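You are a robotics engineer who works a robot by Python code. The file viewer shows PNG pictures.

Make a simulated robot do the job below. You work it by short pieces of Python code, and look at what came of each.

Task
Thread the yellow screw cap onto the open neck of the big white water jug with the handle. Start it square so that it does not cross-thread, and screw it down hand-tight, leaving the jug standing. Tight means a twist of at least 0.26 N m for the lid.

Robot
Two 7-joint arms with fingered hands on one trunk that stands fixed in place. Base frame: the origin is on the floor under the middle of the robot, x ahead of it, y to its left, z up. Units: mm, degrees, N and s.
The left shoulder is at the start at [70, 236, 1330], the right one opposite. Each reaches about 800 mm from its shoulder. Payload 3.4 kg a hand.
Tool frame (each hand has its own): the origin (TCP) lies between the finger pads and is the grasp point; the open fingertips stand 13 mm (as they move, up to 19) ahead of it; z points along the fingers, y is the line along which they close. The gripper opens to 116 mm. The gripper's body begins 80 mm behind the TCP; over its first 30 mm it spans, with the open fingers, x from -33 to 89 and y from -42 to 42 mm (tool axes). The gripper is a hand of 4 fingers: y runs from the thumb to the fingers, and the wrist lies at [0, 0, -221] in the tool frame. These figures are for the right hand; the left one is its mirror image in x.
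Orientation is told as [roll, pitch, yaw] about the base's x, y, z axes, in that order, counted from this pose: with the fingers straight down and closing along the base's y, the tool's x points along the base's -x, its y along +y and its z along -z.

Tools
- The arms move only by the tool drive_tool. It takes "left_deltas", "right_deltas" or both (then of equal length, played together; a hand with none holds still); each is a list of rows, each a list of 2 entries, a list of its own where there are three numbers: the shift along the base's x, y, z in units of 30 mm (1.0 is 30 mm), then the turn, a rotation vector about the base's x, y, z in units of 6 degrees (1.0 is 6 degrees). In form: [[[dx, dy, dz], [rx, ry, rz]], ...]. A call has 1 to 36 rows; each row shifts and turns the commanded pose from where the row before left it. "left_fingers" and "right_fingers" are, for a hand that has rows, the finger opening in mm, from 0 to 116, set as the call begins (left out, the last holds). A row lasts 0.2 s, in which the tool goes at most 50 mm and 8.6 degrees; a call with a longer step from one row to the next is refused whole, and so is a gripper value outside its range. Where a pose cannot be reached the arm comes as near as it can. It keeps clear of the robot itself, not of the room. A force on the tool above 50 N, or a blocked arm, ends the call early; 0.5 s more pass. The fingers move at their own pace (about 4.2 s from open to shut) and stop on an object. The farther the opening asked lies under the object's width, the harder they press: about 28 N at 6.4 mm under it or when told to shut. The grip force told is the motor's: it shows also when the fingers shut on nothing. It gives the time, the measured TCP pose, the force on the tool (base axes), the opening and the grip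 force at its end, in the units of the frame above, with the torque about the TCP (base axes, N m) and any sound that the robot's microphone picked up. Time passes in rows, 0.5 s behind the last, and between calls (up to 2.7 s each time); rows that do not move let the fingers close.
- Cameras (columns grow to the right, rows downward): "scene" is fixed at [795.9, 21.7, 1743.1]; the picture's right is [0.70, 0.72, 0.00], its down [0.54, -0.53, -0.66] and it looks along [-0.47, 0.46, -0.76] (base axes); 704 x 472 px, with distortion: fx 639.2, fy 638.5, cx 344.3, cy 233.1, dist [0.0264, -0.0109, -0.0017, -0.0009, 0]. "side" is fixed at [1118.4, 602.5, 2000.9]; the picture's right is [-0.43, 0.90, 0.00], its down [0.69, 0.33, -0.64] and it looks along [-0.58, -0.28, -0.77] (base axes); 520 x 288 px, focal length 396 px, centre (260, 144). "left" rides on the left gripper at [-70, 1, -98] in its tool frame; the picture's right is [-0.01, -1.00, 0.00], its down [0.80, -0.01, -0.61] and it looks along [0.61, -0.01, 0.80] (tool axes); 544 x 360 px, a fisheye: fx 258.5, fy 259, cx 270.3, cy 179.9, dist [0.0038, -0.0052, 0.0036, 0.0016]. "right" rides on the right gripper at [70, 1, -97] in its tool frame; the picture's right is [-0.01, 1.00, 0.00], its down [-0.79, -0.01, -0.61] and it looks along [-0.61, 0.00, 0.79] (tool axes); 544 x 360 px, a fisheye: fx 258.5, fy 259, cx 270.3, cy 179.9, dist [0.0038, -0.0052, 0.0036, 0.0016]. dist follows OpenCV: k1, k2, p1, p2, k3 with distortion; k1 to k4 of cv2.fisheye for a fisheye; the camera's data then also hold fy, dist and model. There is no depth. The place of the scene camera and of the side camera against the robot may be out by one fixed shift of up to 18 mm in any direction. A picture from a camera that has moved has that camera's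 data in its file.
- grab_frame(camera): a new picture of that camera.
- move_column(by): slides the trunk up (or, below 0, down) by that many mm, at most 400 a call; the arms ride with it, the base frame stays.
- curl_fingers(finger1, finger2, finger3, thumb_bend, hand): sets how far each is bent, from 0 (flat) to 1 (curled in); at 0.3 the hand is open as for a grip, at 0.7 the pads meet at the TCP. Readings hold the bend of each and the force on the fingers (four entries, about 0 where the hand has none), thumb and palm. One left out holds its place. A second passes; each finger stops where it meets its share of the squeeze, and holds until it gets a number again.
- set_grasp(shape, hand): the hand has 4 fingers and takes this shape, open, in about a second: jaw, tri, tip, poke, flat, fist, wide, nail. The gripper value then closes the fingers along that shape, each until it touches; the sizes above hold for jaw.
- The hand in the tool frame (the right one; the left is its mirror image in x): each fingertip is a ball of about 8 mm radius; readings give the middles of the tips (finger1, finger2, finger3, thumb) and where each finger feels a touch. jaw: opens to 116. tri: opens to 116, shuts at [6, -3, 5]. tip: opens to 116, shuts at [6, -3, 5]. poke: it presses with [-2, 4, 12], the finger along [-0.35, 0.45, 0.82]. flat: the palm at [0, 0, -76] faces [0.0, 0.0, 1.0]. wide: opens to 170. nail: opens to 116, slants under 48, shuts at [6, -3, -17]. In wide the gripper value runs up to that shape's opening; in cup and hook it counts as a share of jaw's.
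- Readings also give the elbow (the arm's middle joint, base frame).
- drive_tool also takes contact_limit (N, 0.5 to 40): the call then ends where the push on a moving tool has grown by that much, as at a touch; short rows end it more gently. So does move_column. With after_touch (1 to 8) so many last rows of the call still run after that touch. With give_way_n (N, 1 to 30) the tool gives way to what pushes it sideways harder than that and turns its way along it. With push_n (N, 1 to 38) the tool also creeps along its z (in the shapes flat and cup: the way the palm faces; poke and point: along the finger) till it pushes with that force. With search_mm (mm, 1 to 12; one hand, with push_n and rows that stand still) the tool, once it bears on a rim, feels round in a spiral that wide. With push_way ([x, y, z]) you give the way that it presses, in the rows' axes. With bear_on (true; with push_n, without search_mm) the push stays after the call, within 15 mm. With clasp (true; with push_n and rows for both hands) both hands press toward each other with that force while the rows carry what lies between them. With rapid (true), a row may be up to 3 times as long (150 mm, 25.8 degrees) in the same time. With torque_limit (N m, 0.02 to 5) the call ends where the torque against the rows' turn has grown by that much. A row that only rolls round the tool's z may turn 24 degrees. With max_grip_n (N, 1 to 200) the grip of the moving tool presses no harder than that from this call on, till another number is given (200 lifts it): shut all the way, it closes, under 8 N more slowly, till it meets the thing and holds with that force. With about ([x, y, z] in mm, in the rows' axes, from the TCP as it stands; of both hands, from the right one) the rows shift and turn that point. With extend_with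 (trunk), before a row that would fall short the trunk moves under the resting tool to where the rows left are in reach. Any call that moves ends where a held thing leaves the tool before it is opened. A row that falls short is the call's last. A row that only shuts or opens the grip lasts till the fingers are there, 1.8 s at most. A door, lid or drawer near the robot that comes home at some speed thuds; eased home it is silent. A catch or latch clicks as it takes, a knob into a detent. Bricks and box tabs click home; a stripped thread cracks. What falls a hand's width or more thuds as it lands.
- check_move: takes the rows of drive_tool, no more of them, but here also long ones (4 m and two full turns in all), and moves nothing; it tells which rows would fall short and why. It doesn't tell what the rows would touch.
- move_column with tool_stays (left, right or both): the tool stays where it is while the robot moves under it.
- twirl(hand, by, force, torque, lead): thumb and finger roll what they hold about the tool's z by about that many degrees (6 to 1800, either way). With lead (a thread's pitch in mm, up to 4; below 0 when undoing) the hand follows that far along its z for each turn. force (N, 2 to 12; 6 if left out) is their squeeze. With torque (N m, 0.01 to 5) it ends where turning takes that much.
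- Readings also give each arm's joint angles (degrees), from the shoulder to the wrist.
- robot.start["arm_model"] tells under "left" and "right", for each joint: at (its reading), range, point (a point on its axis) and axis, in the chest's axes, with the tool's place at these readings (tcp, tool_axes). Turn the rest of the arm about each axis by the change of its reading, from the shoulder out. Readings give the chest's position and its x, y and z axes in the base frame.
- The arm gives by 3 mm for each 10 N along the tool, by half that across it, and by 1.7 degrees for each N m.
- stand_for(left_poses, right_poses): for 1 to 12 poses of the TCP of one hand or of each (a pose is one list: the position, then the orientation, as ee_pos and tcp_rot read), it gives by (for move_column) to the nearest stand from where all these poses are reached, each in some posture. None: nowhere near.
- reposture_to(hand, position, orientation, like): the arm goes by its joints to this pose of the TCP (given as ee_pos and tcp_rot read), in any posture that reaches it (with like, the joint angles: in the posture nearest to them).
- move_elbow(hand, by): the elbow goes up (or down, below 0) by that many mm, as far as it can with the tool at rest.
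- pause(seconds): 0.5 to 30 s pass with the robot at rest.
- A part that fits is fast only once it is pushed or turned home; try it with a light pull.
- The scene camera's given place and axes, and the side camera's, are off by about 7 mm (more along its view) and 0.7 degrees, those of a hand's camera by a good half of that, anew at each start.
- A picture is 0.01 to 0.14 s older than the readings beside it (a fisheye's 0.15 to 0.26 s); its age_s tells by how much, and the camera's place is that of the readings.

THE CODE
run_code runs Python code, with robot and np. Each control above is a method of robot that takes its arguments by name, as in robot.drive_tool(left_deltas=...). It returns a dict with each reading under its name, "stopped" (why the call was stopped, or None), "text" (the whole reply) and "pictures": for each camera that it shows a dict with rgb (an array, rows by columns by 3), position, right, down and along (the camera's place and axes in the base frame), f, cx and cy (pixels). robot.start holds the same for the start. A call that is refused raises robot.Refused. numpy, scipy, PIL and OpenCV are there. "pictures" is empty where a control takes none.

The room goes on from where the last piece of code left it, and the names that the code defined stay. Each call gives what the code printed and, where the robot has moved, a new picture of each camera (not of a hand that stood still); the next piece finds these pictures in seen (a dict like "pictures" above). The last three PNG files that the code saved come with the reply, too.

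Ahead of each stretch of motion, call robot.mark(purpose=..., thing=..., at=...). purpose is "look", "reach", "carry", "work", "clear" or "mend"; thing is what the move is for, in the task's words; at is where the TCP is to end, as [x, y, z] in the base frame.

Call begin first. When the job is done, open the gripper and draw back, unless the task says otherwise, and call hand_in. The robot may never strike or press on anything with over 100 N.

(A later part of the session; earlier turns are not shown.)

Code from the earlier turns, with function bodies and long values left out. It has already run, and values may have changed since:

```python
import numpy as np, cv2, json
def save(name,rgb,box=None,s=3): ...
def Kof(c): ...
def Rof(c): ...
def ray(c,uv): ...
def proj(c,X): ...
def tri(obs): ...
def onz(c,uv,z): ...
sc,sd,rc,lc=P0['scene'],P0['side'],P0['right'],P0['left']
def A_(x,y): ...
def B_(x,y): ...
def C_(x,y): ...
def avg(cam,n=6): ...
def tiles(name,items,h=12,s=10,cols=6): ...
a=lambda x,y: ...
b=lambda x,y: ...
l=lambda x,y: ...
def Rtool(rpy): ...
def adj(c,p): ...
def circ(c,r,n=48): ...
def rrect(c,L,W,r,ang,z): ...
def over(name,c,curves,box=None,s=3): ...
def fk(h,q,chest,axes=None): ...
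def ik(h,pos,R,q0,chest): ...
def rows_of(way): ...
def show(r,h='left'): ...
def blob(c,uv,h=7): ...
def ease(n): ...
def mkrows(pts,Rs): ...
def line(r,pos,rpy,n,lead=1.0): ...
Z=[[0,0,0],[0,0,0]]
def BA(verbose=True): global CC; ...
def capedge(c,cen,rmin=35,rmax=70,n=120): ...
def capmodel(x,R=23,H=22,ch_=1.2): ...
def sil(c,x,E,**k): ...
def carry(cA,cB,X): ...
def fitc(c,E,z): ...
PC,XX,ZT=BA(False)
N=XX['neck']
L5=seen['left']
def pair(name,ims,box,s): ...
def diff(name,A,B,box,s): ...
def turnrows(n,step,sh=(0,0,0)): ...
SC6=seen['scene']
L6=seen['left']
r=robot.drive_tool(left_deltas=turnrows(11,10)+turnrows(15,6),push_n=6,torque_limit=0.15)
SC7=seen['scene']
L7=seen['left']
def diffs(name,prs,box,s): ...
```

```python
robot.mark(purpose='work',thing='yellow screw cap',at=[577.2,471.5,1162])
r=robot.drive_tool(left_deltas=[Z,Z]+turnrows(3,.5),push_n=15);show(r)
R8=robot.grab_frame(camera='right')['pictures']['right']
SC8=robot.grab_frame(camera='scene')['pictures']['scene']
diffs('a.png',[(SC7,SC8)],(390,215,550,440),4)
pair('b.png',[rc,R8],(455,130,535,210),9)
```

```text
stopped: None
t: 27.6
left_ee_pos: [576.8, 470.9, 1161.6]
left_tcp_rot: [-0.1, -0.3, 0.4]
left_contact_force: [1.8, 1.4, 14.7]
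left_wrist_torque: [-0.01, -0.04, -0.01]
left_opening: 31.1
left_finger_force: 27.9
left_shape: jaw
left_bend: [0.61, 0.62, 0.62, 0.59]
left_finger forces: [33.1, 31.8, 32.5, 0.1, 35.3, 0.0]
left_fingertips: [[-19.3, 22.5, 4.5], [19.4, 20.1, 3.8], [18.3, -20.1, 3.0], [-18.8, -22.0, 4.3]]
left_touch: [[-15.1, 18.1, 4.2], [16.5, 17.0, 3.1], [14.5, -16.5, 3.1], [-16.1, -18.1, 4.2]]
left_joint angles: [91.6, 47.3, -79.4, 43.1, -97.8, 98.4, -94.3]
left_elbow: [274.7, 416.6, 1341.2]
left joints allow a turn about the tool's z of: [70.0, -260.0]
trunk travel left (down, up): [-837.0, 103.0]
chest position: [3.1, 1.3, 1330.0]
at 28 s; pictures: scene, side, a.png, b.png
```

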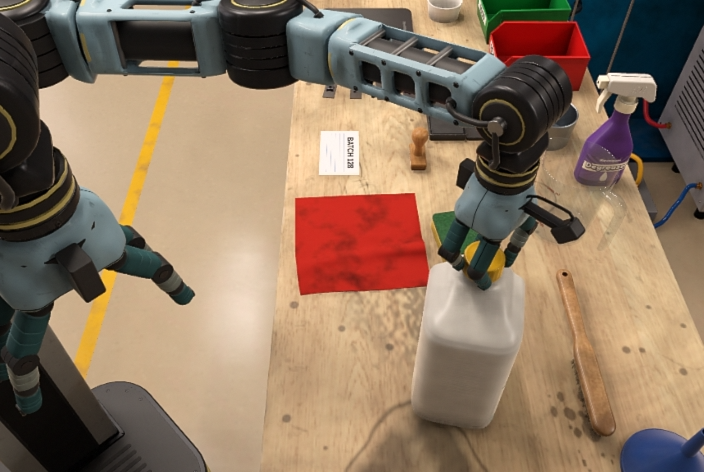

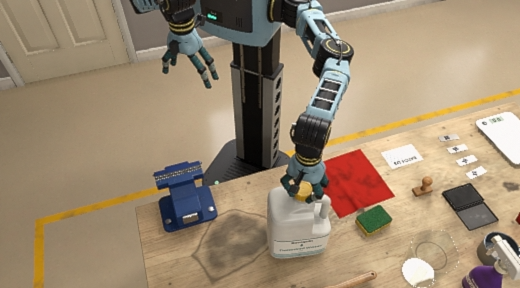

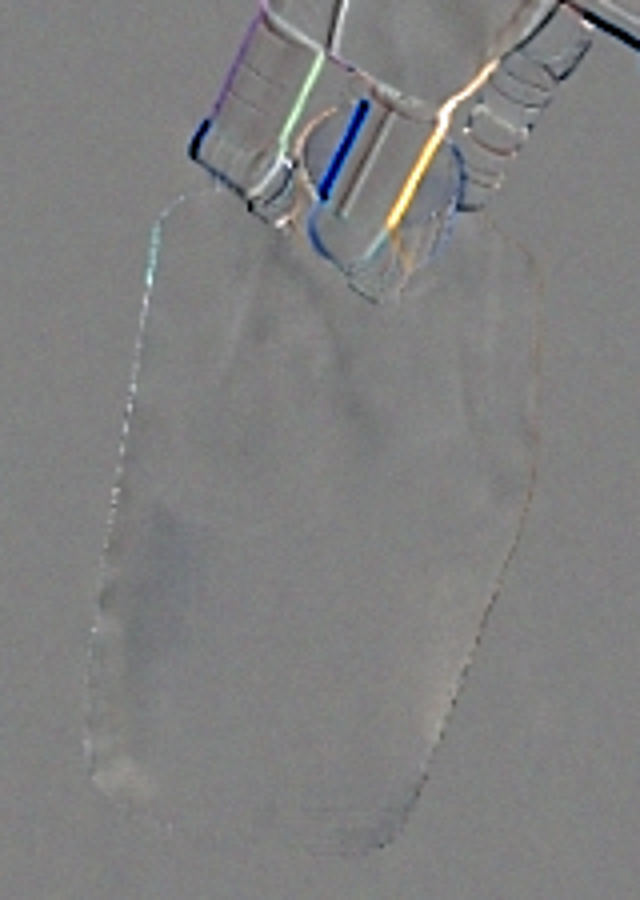

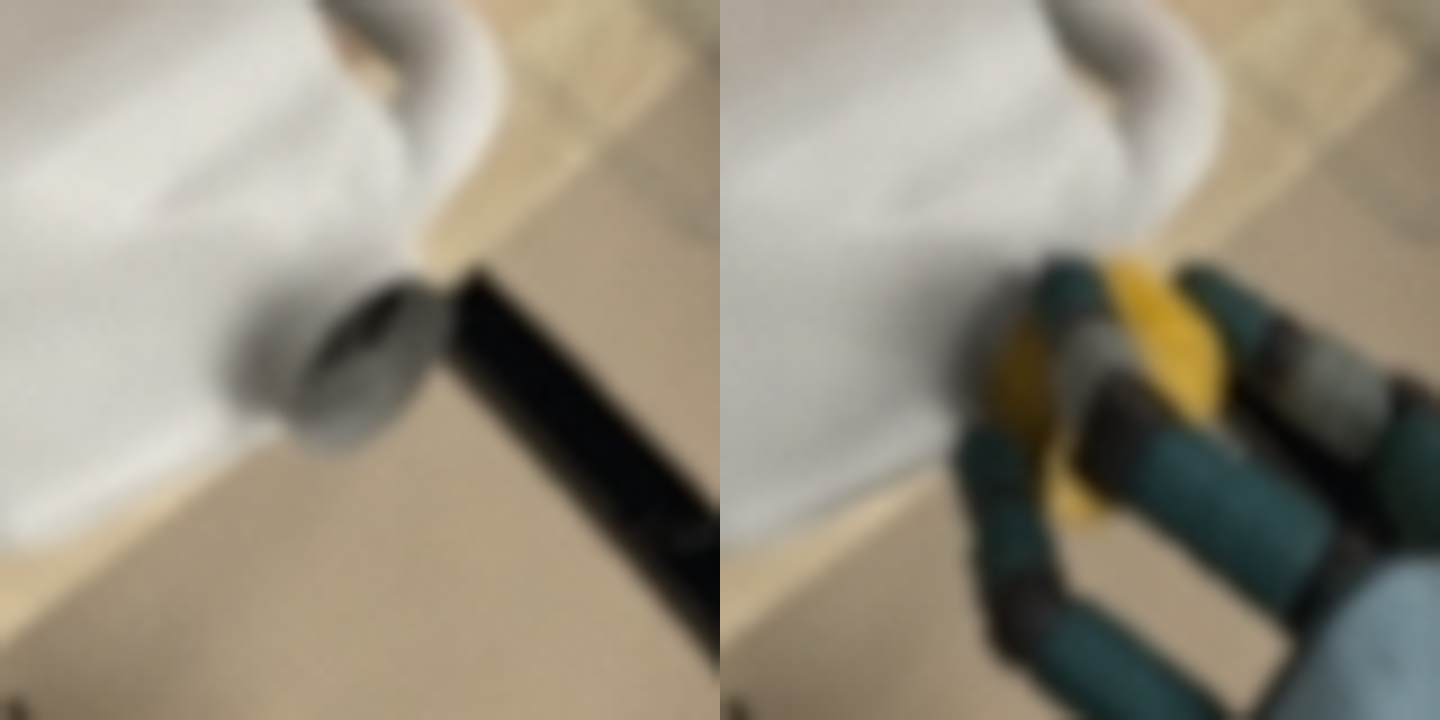

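```python
r=robot.drive_tool(left_deltas=turnrows(4,.75),push_n=15,torque_limit=0.55);show(r)
SC9=robot.grab_frame(camera='scene')['pictures']['scene']
diffs('a.png',[(SC8,SC9)],(390,215,550,440),4)
```

```text
stopped: None
t: 29.1
left_ee_pos: [576.7, 470.7, 1161.6]
left_tcp_rot: [-0.2, -0.3, -2.0]
left_contact_force: [3.4, 1.3, 14.0]
left_wrist_torque: [0.07, -0.01, 0.28]
left_opening: 31.2
left_finger_force: 28.1
left_shape: jaw
left_bend: [0.61, 0.62, 0.62, 0.59]
left_finger forces: [28.5, 31.2, 30.5, 0.0, 35.7, 0.1]
left_fingertips: [[-18.5, 21.5, 3.7], [19.4, 20.1, 3.8], [18.3, -20.1, 3.0], [-19.2, -21.5, 3.9]]
left_touch: [[-14.8, 17.8, 3.7], [16.1, 15.9, 3.1], [14.8, -17.0, 2.9], [-17.1, -18.2, 3.9]]
left_joint angles: [91.6, 47.3, -79.4, 43.0, -97.7, 98.5, -96.9]
left_elbow: [274.7, 416.6, 1341.2]
left joints allow a turn about the tool's z of: [70.0, -270.0]
trunk travel left (down, up): [-837.0, 103.0]
chest position: [3.1, 1.1, 1329.9]
at 29 s; pictures: scene, side, a.png
```

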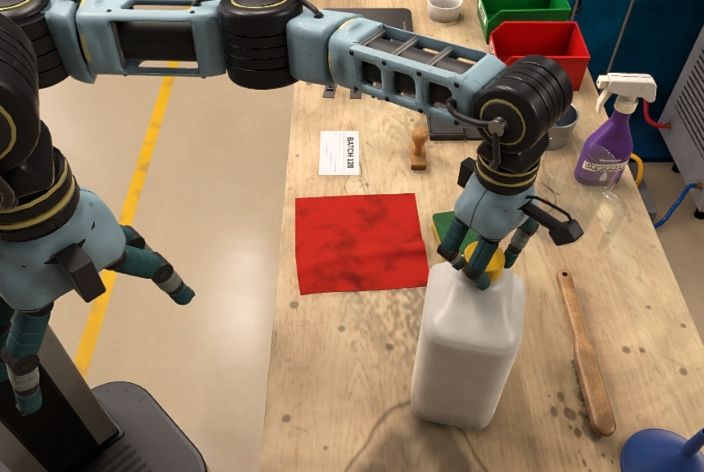

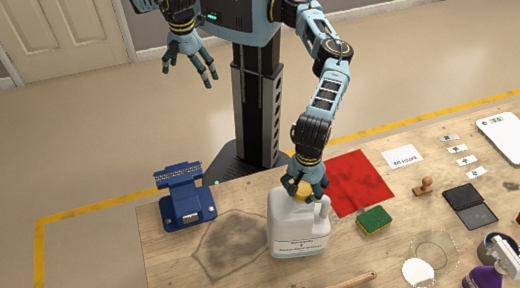

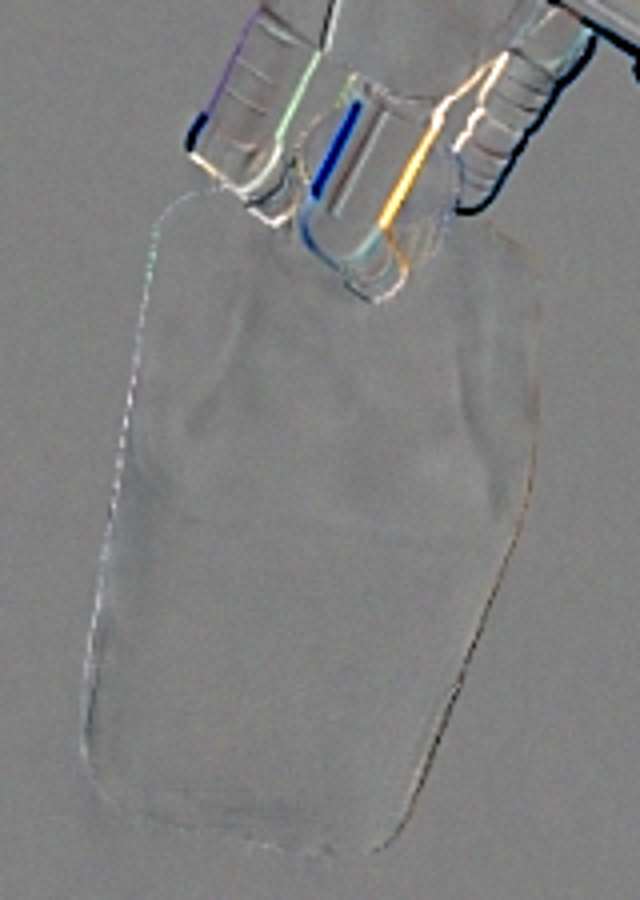

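```python
rows=turnrows(4,.75);rows[0][0]=[.7/30,.3/30,0]
r=robot.drive_tool(left_deltas=rows,push_n=20);show(r)
SC10=robot.grab_frame(camera='scene')['pictures']['scene']
diffs('a.png',[(SC9,SC10)],(390,215,550,440),4)
```

```text
stopped: None
t: 30.2
left_ee_pos: [576.7, 470.5, 1161.2]
left_tcp_rot: [0.1, -0.4, -4.9]
left_contact_force: [0.4, 1.2, 19.1]
left_wrist_torque: [0.12, 0.05, 0.35]
left_opening: 31.2
left_finger_force: 28.1
left_shape: jaw
left_bend: [0.61, 0.62, 0.62, 0.59]
left_finger forces: [29.1, 32.7, 28.1, 0.1, 34.9, 0.1]
left_fingertips: [[-19.4, 22.1, 4.6], [19.4, 20.1, 3.8], [18.3, -20.1, 3.0], [-20.3, -21.1, 2.9]]
left_touch: [[-15.4, 18.2, 4.0], [16.8, 15.2, 3.0], [15.8, -15.8, 3.8], [-17.6, -17.1, 3.7]]
left_joint angles: [91.5, 47.1, -79.5, 42.8, -97.9, 98.0, -99.6]
left_elbow: [277.0, 415.5, 1341.6]
left joints allow a turn about the tool's z of: [70.0, -270.0]
trunk travel left (down, up): [-837.0, 103.0]
chest position: [0.3, 1.0, 1331.5]
at 30 s; pictures: scene, side, a.png
```

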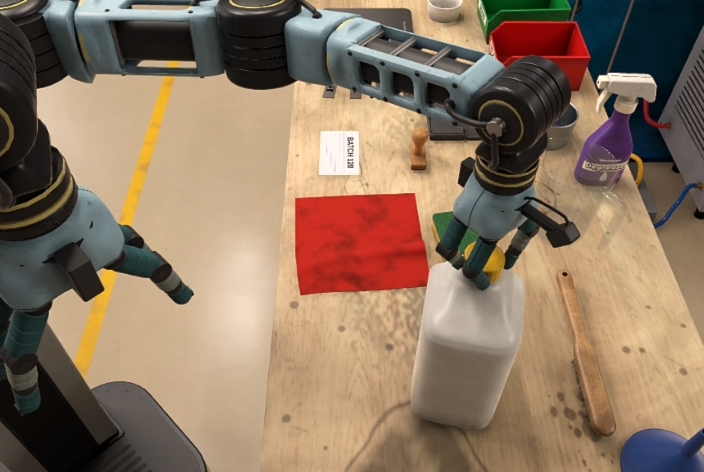

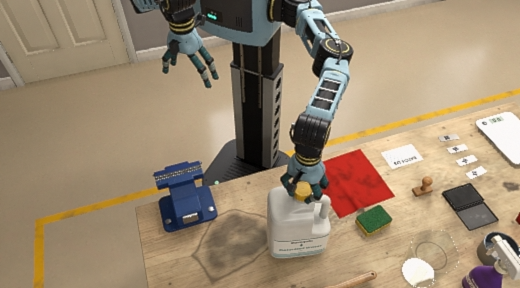

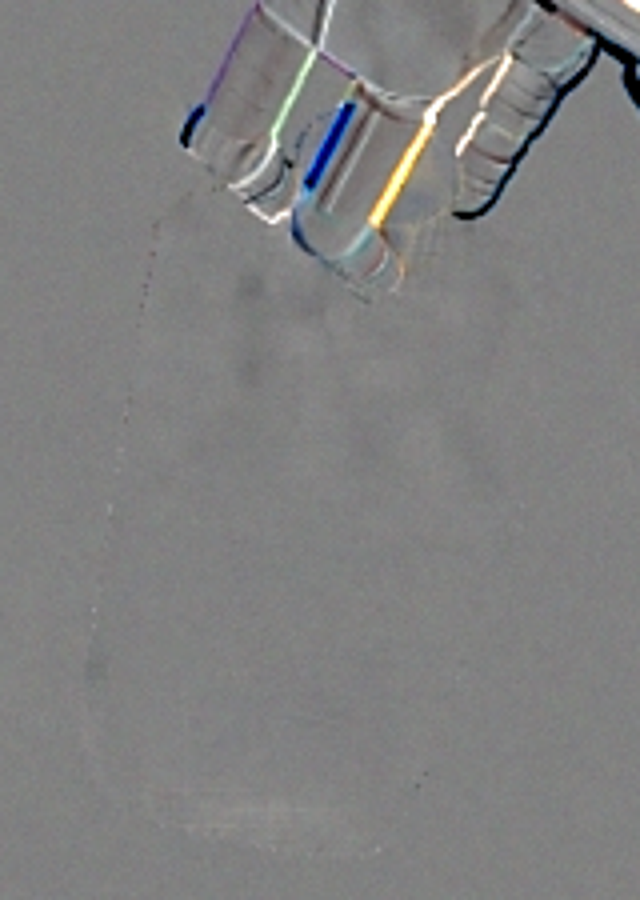

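```python
L10=robot.grab_frame(camera='left')['pictures']['left']
r=robot.drive_tool(left_deltas=turnrows(4,.8),push_n=20);show(r)
SC11=robot.grab_frame(camera='scene')['pictures']['scene'];L11=robot.grab_frame(camera='left')['pictures']['left']
diffs('a.png',[(SC10,SC11)],(390,215,550,440),4)
pair('b.png',[L7,L10,L11],(210,85,345,225),4)
```

```text
stopped: None
t: 31.4
left_ee_pos: [576.7, 470.6, 1161.2]
left_tcp_rot: [0.2, -0.4, -7.7]
left_contact_force: [1.4, 1.5, 19.6]
left_wrist_torque: [0.07, 0.03, 0.37]
left_opening: 31.2
left_finger_force: 28.2
left_shape: jaw
left_bend: [0.61, 0.62, 0.62, 0.59]
left_finger forces: [28.7, 32.8, 27.5, 0.0, 35.3, 0.0]
left_fingertips: [[-19.4, 22.1, 4.6], [19.4, 20.1, 3.8], [18.3, -20.1, 3.0], [-20.3, -21.1, 2.9]]
left_touch: [[-16.2, 17.5, 3.6], [16.0, 16.3, 3.6], [14.4, -15.9, 3.2], [-17.7, -17.1, 2.7]]
left_joint angles: [91.6, 47.1, -79.6, 42.8, -97.9, 98.1, -102.5]
left_elbow: [277.0, 415.5, 1341.6]
left joints allow a turn about the tool's z of: [60.0, -270.0]
trunk travel left (down, up): [-837.0, 103.0]
chest position: [0.3, 1.2, 1331.5]
at 31 s; pictures: scene, side, a.png, b.png
```

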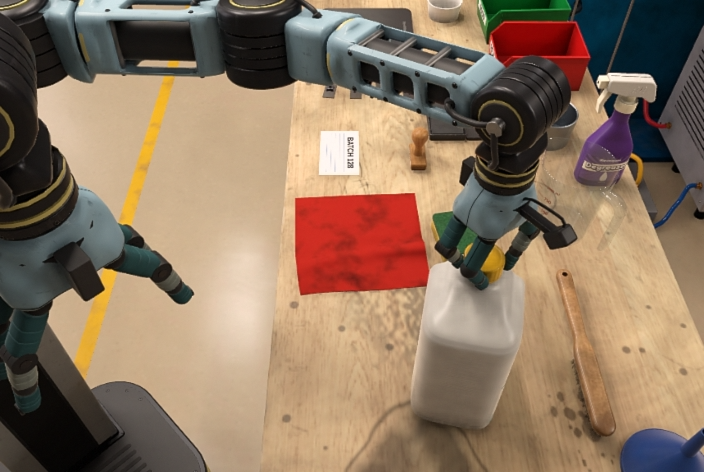

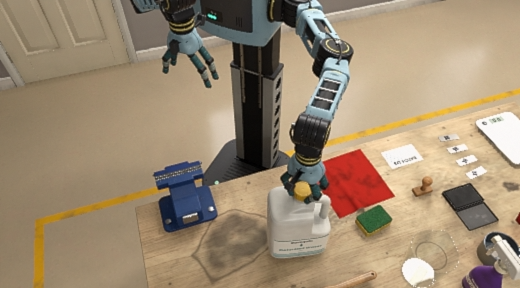

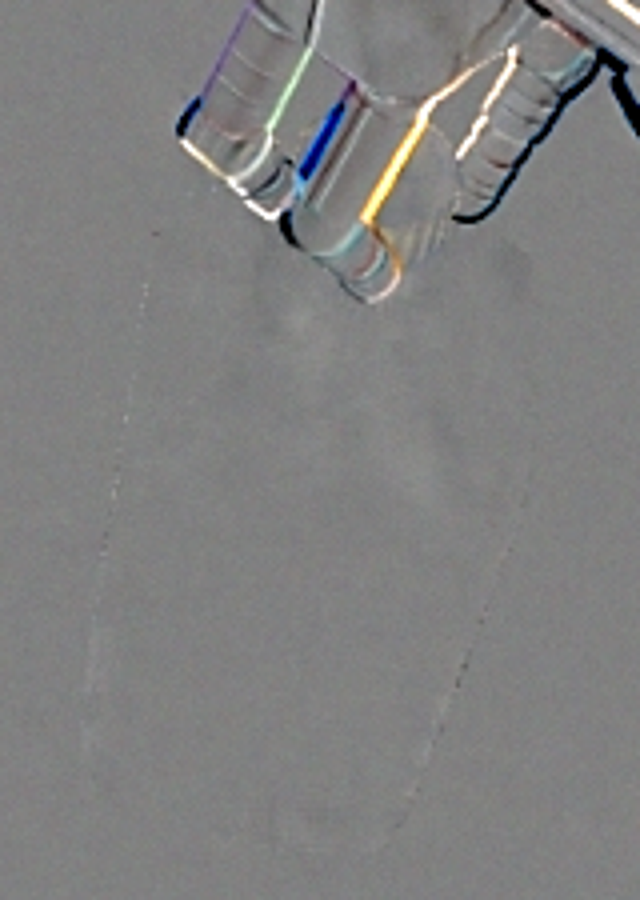

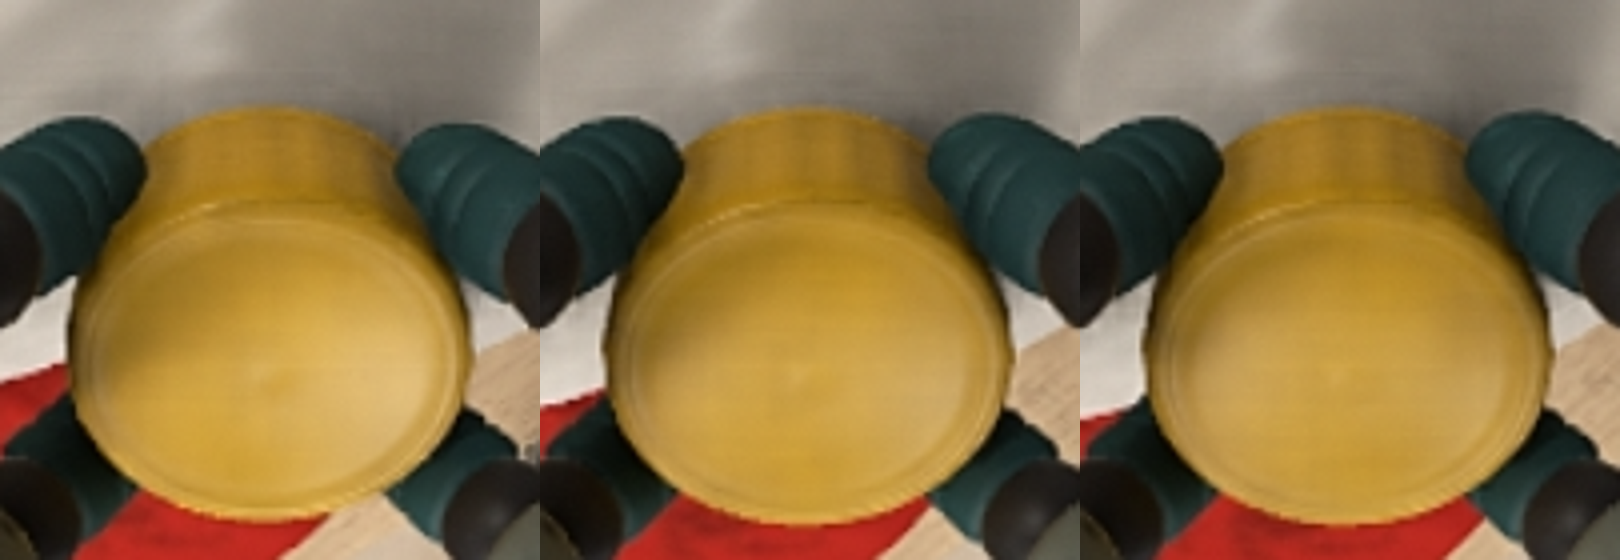

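```python
r=robot.drive_tool(left_deltas=turnrows(5,1.2),push_n=20,torque_limit=0.15);show(r)
SC12=robot.grab_frame(camera='scene')['pictures']['scene'];L12=robot.grab_frame(camera='left')['pictures']['left']
diffs('a.png',[(SC11,SC12)],(390,215,550,440),4)
pair('b.png',[L11,L12],(210,85,345,225),5)
```

```text
stopped: None
t: 32.8
left_ee_pos: [576.7, 470.7, 1161.1]
left_tcp_rot: [0.3, -0.4, -14.0]
left_contact_force: [1.4, 1.7, 20.2]
left_wrist_torque: [0.05, 0.01, 0.49]
left_opening: 31.1
left_finger_force: 28.1
left_shape: jaw
left_bend: [0.61, 0.62, 0.62, 0.59]
left_finger forces: [28.0, 33.4, 26.8, 0.0, 35.6, 0.1]
left_fingertips: [[-19.4, 22.1, 4.6], [19.4, 20.1, 3.8], [18.3, -20.1, 3.0], [-20.3, -21.1, 2.9]]
left_touch: [[-16.4, 17.9, 5.1], [16.2, 15.3, 3.4], [15.2, -15.8, 2.7], [-18.0, -17.0, 2.5]]
left_joint angles: [91.6, 46.9, -79.7, 42.4, -97.8, 98.1, -108.9]
left_elbow: [278.5, 418.9, 1344.0]
left joints allow a turn about the tool's z of: [60.0, -280.0]
trunk travel left (down, up): [-837.0, 103.0]
chest position: [0.2, 1.0, 1331.5]
at 33 s; pictures: scene, left, side, a.png, b.png
```

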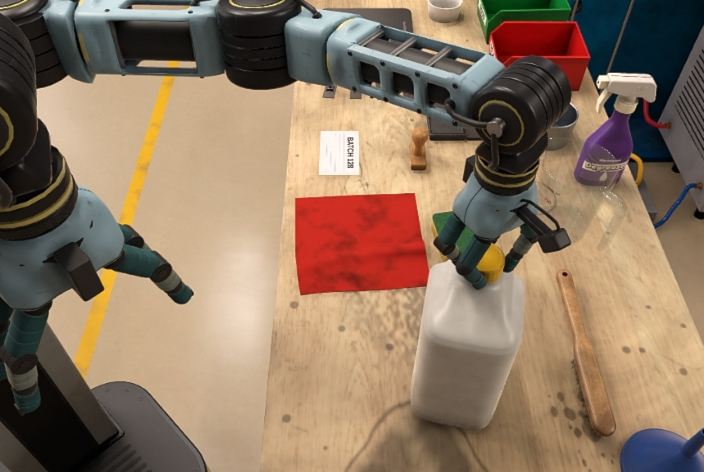

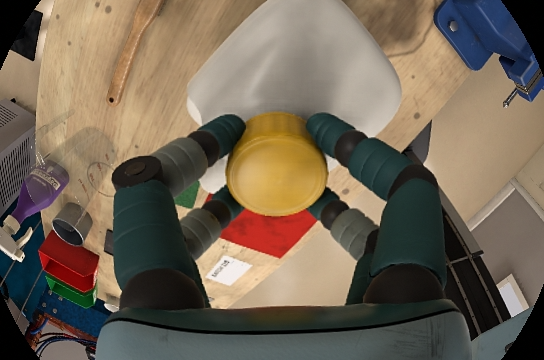

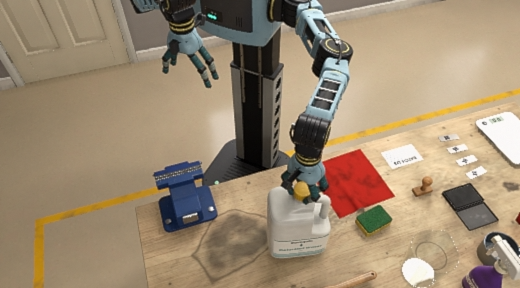

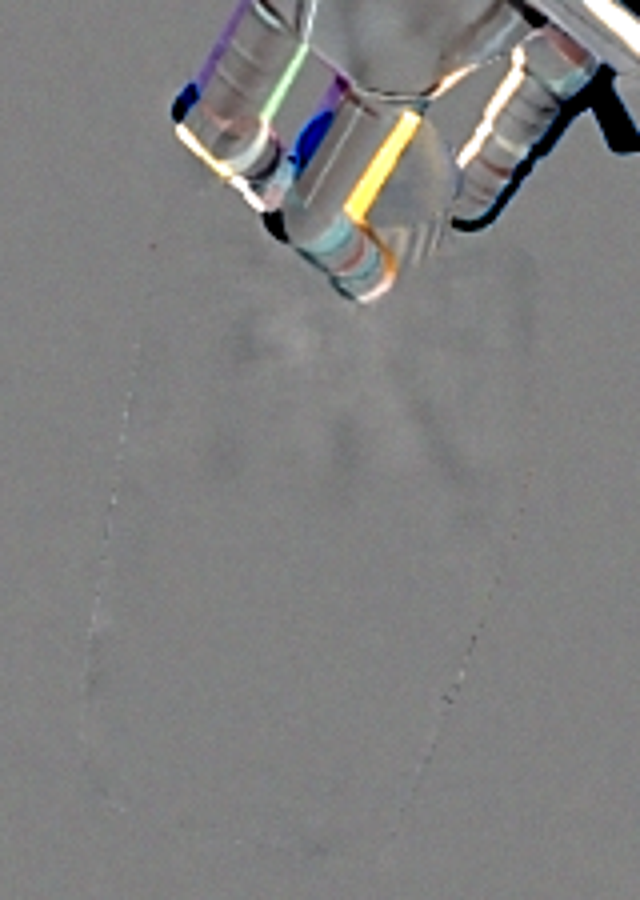

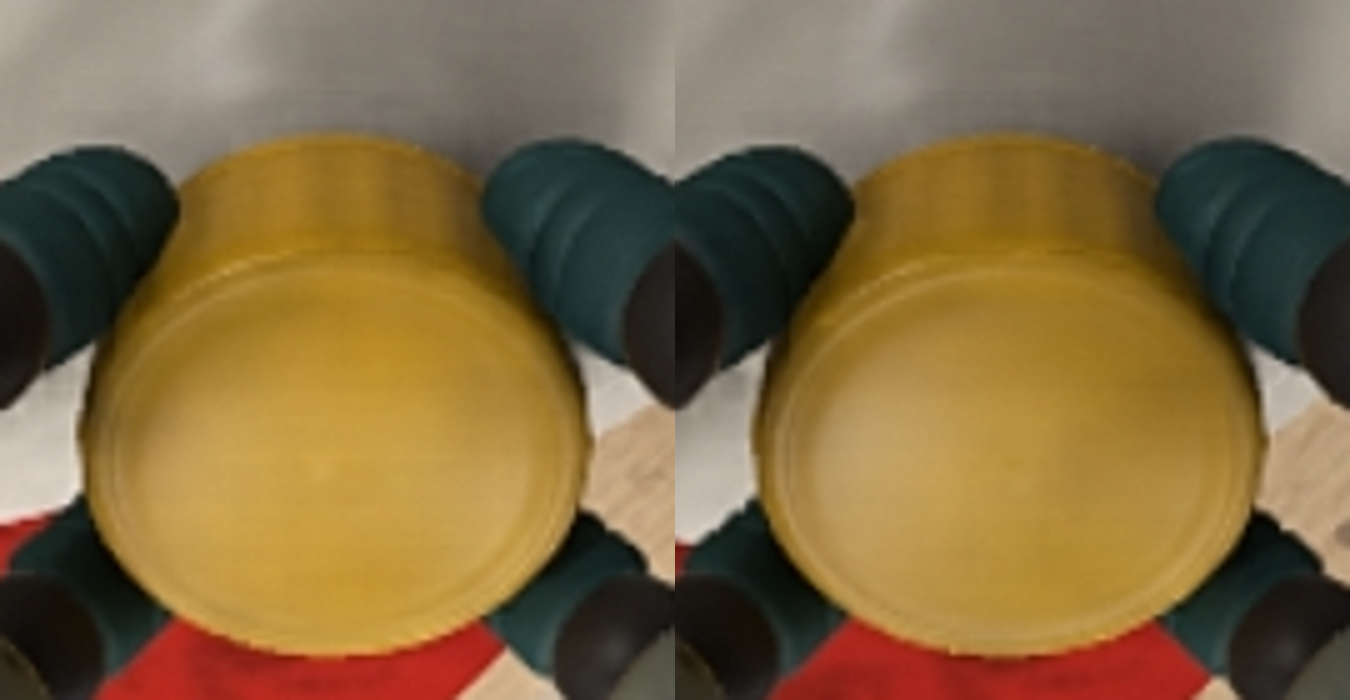

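```python
st=[(0,0,1.5),(0,0,2.5),(0,0,3),(0,0,6),(0,0,10),(-1,0,14),(-4,-2,14),(-10,-5,11),(-17,-8,8),(-22,-10,5),(-24,-11,3),(-21,-10,2),(-14,-6,1),(-5,-2,0)]
rows=[[(np.array(s)/30).tolist(),[0,0,0]] for s in st]
ck=robot.check_move(left_deltas=rows)['text'];print(ck)
if 'every row' in ck:
    robot.mark(purpose='clear',thing='yellow screw cap',at=(np.array(r['left_ee_pos'])+np.sum(st,0)-[0,0,6]).round(1).tolist())
    r=robot.drive_tool(left_deltas=rows,left_fingers=105);show(r)
    SC13=robot.grab_frame(camera='scene')['pictures']['scene'];SD13=robot.grab_frame(camera='side')['pictures']['side'];R13=robot.grab_frame(camera='right')['pictures']['right']
    diffs('a.png',[(SC12,SC13),(sc,SC13)],(280,100,704,472),2)
    cv2_=[circ(N+[0,0,-6],23),circ(N+[0,0,16],22)]
    over('b.png',adj(SC13,PC['sc']),cv2_,(440,215,540,305),10)
    over('c.png',adj(SD13,PC['sd']),cv2_,(260,160,340,265),9)
```

```text
every row is in reach
left fingertips at the last pose, as now bent (base frame): [[484.0, 435.0, 1229.0], [446.0, 442.0, 1230.0], [436.0, 404.0, 1230.0], [474.0, 393.0, 1230.0]]
stopped: None
t: 36.3
left_ee_pos: [461.1, 417.3, 1232.9]
left_tcp_rot: [0.0, -0.2, -14.8]
left_contact_force: [-0.7, -0.3, 1.2]
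left_wrist_torque: [0.02, 0.02, -0.05]
left_opening: 104.5
left_finger_force: 0.0
left_shape: jaw
left_bend: [0.34, 0.34, 0.33, 0.34]
left_finger forces: [0.1, 0.1, 0.0, 0.0, 0.1, 0.0]
left_fingertips: [[-19.2, 60.4, 4.9], [19.3, 60.1, 5.3], [18.5, -60.7, 5.3], [-18.3, -60.2, 4.9]]
left_joint angles: [94.9, 72.0, -73.8, 91.8, -87.9, 110.6, -84.4]
left_elbow: [179.8, 488.8, 1348.2]
left joints allow a turn about the tool's z of: [80.0, -250.0]
trunk travel left (down, up): [-837.0, 103.0]
chest position: [3.4, 1.9, 1330.8]
at 36 s; pictures: scene, left, side, a.png, b.png, c.png
```

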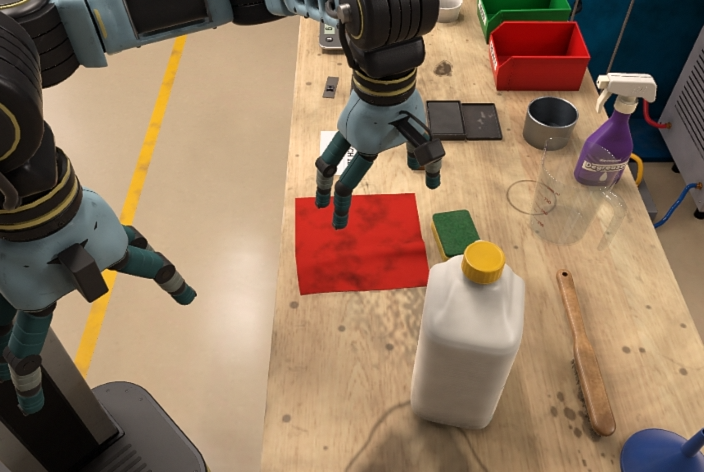

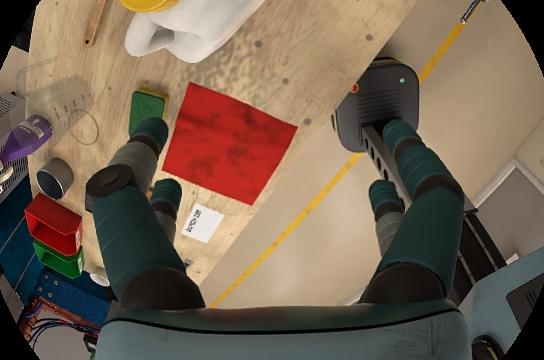

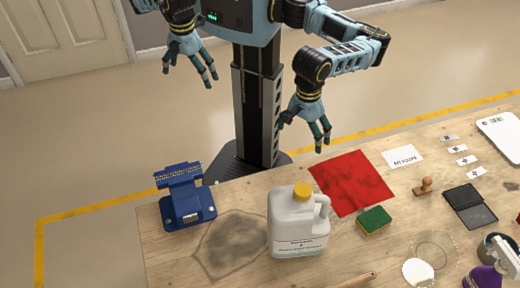

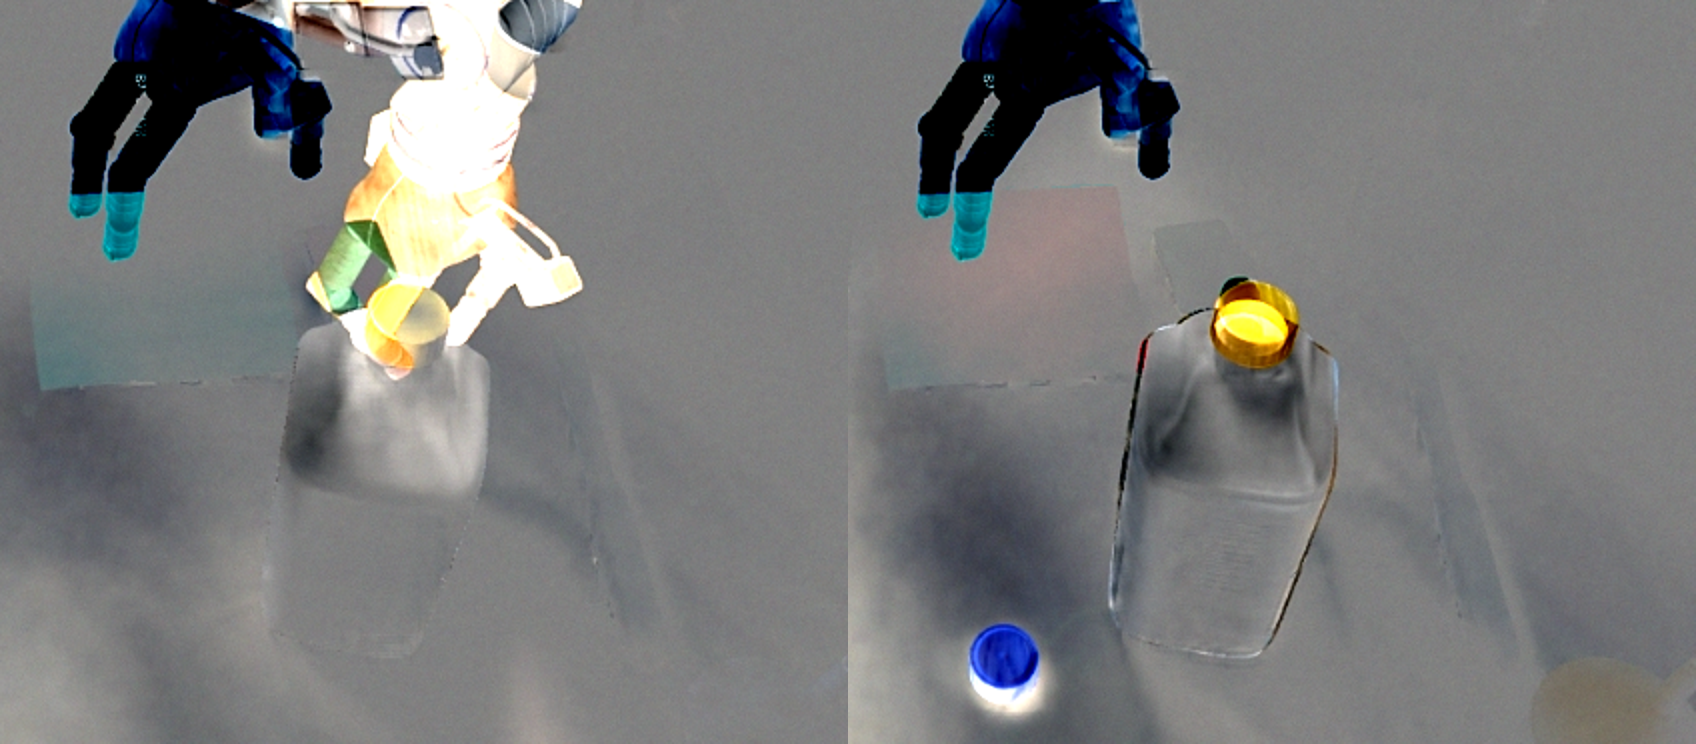

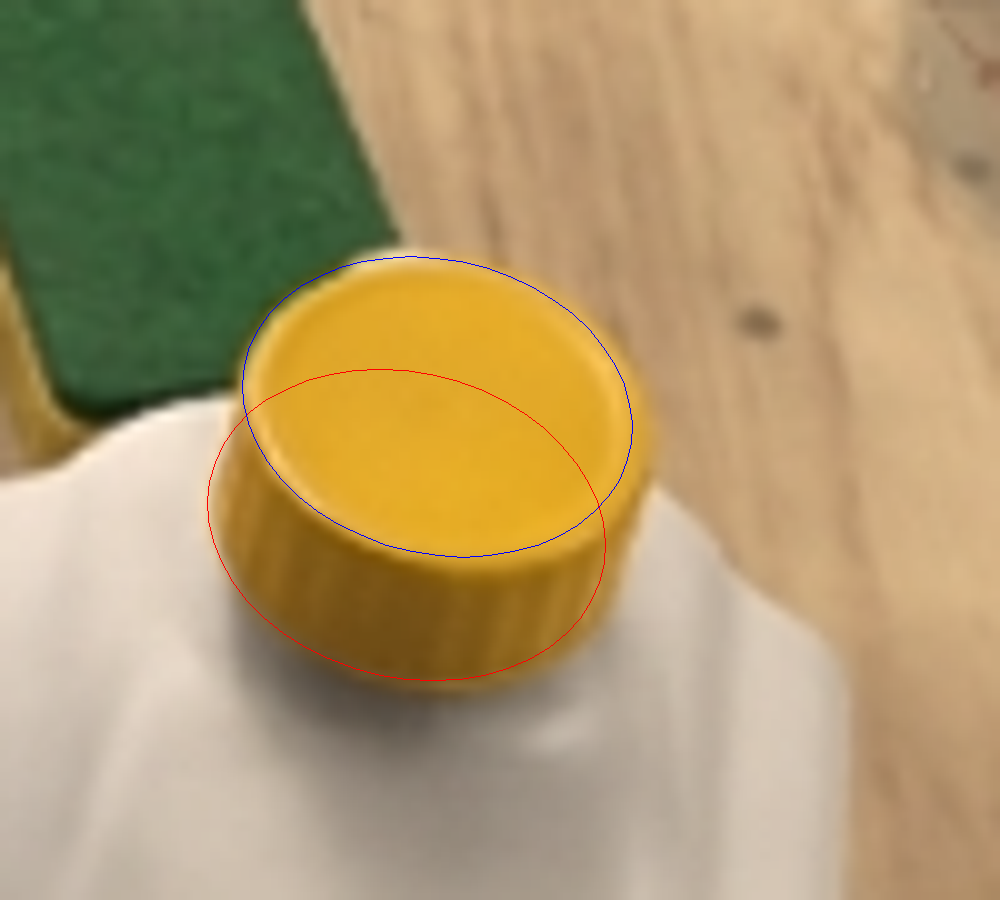

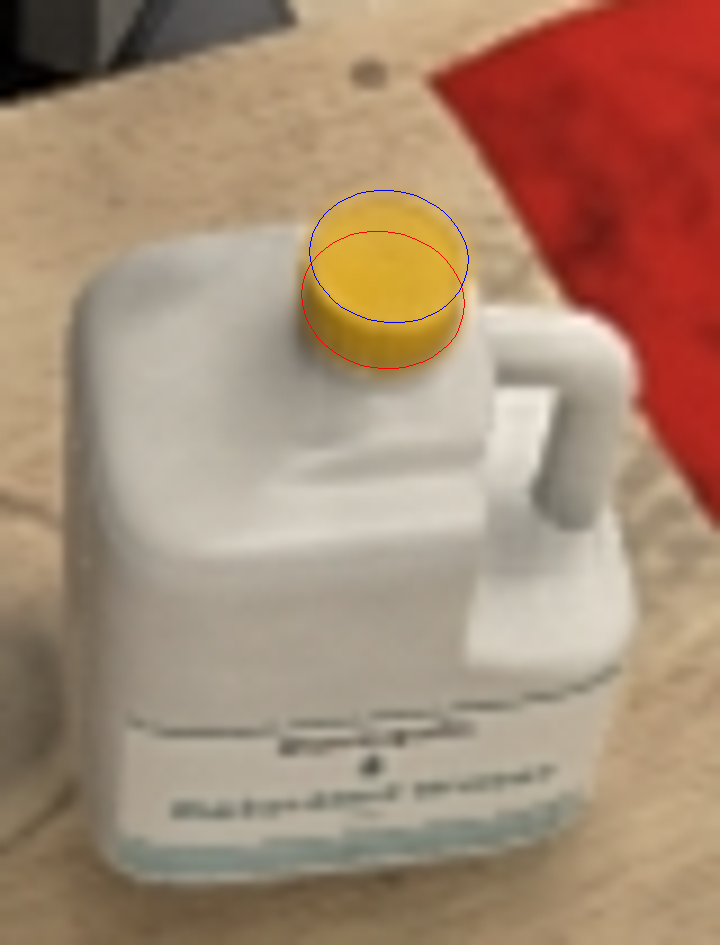

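Request:
hand_in()

```text
Handed in.
```

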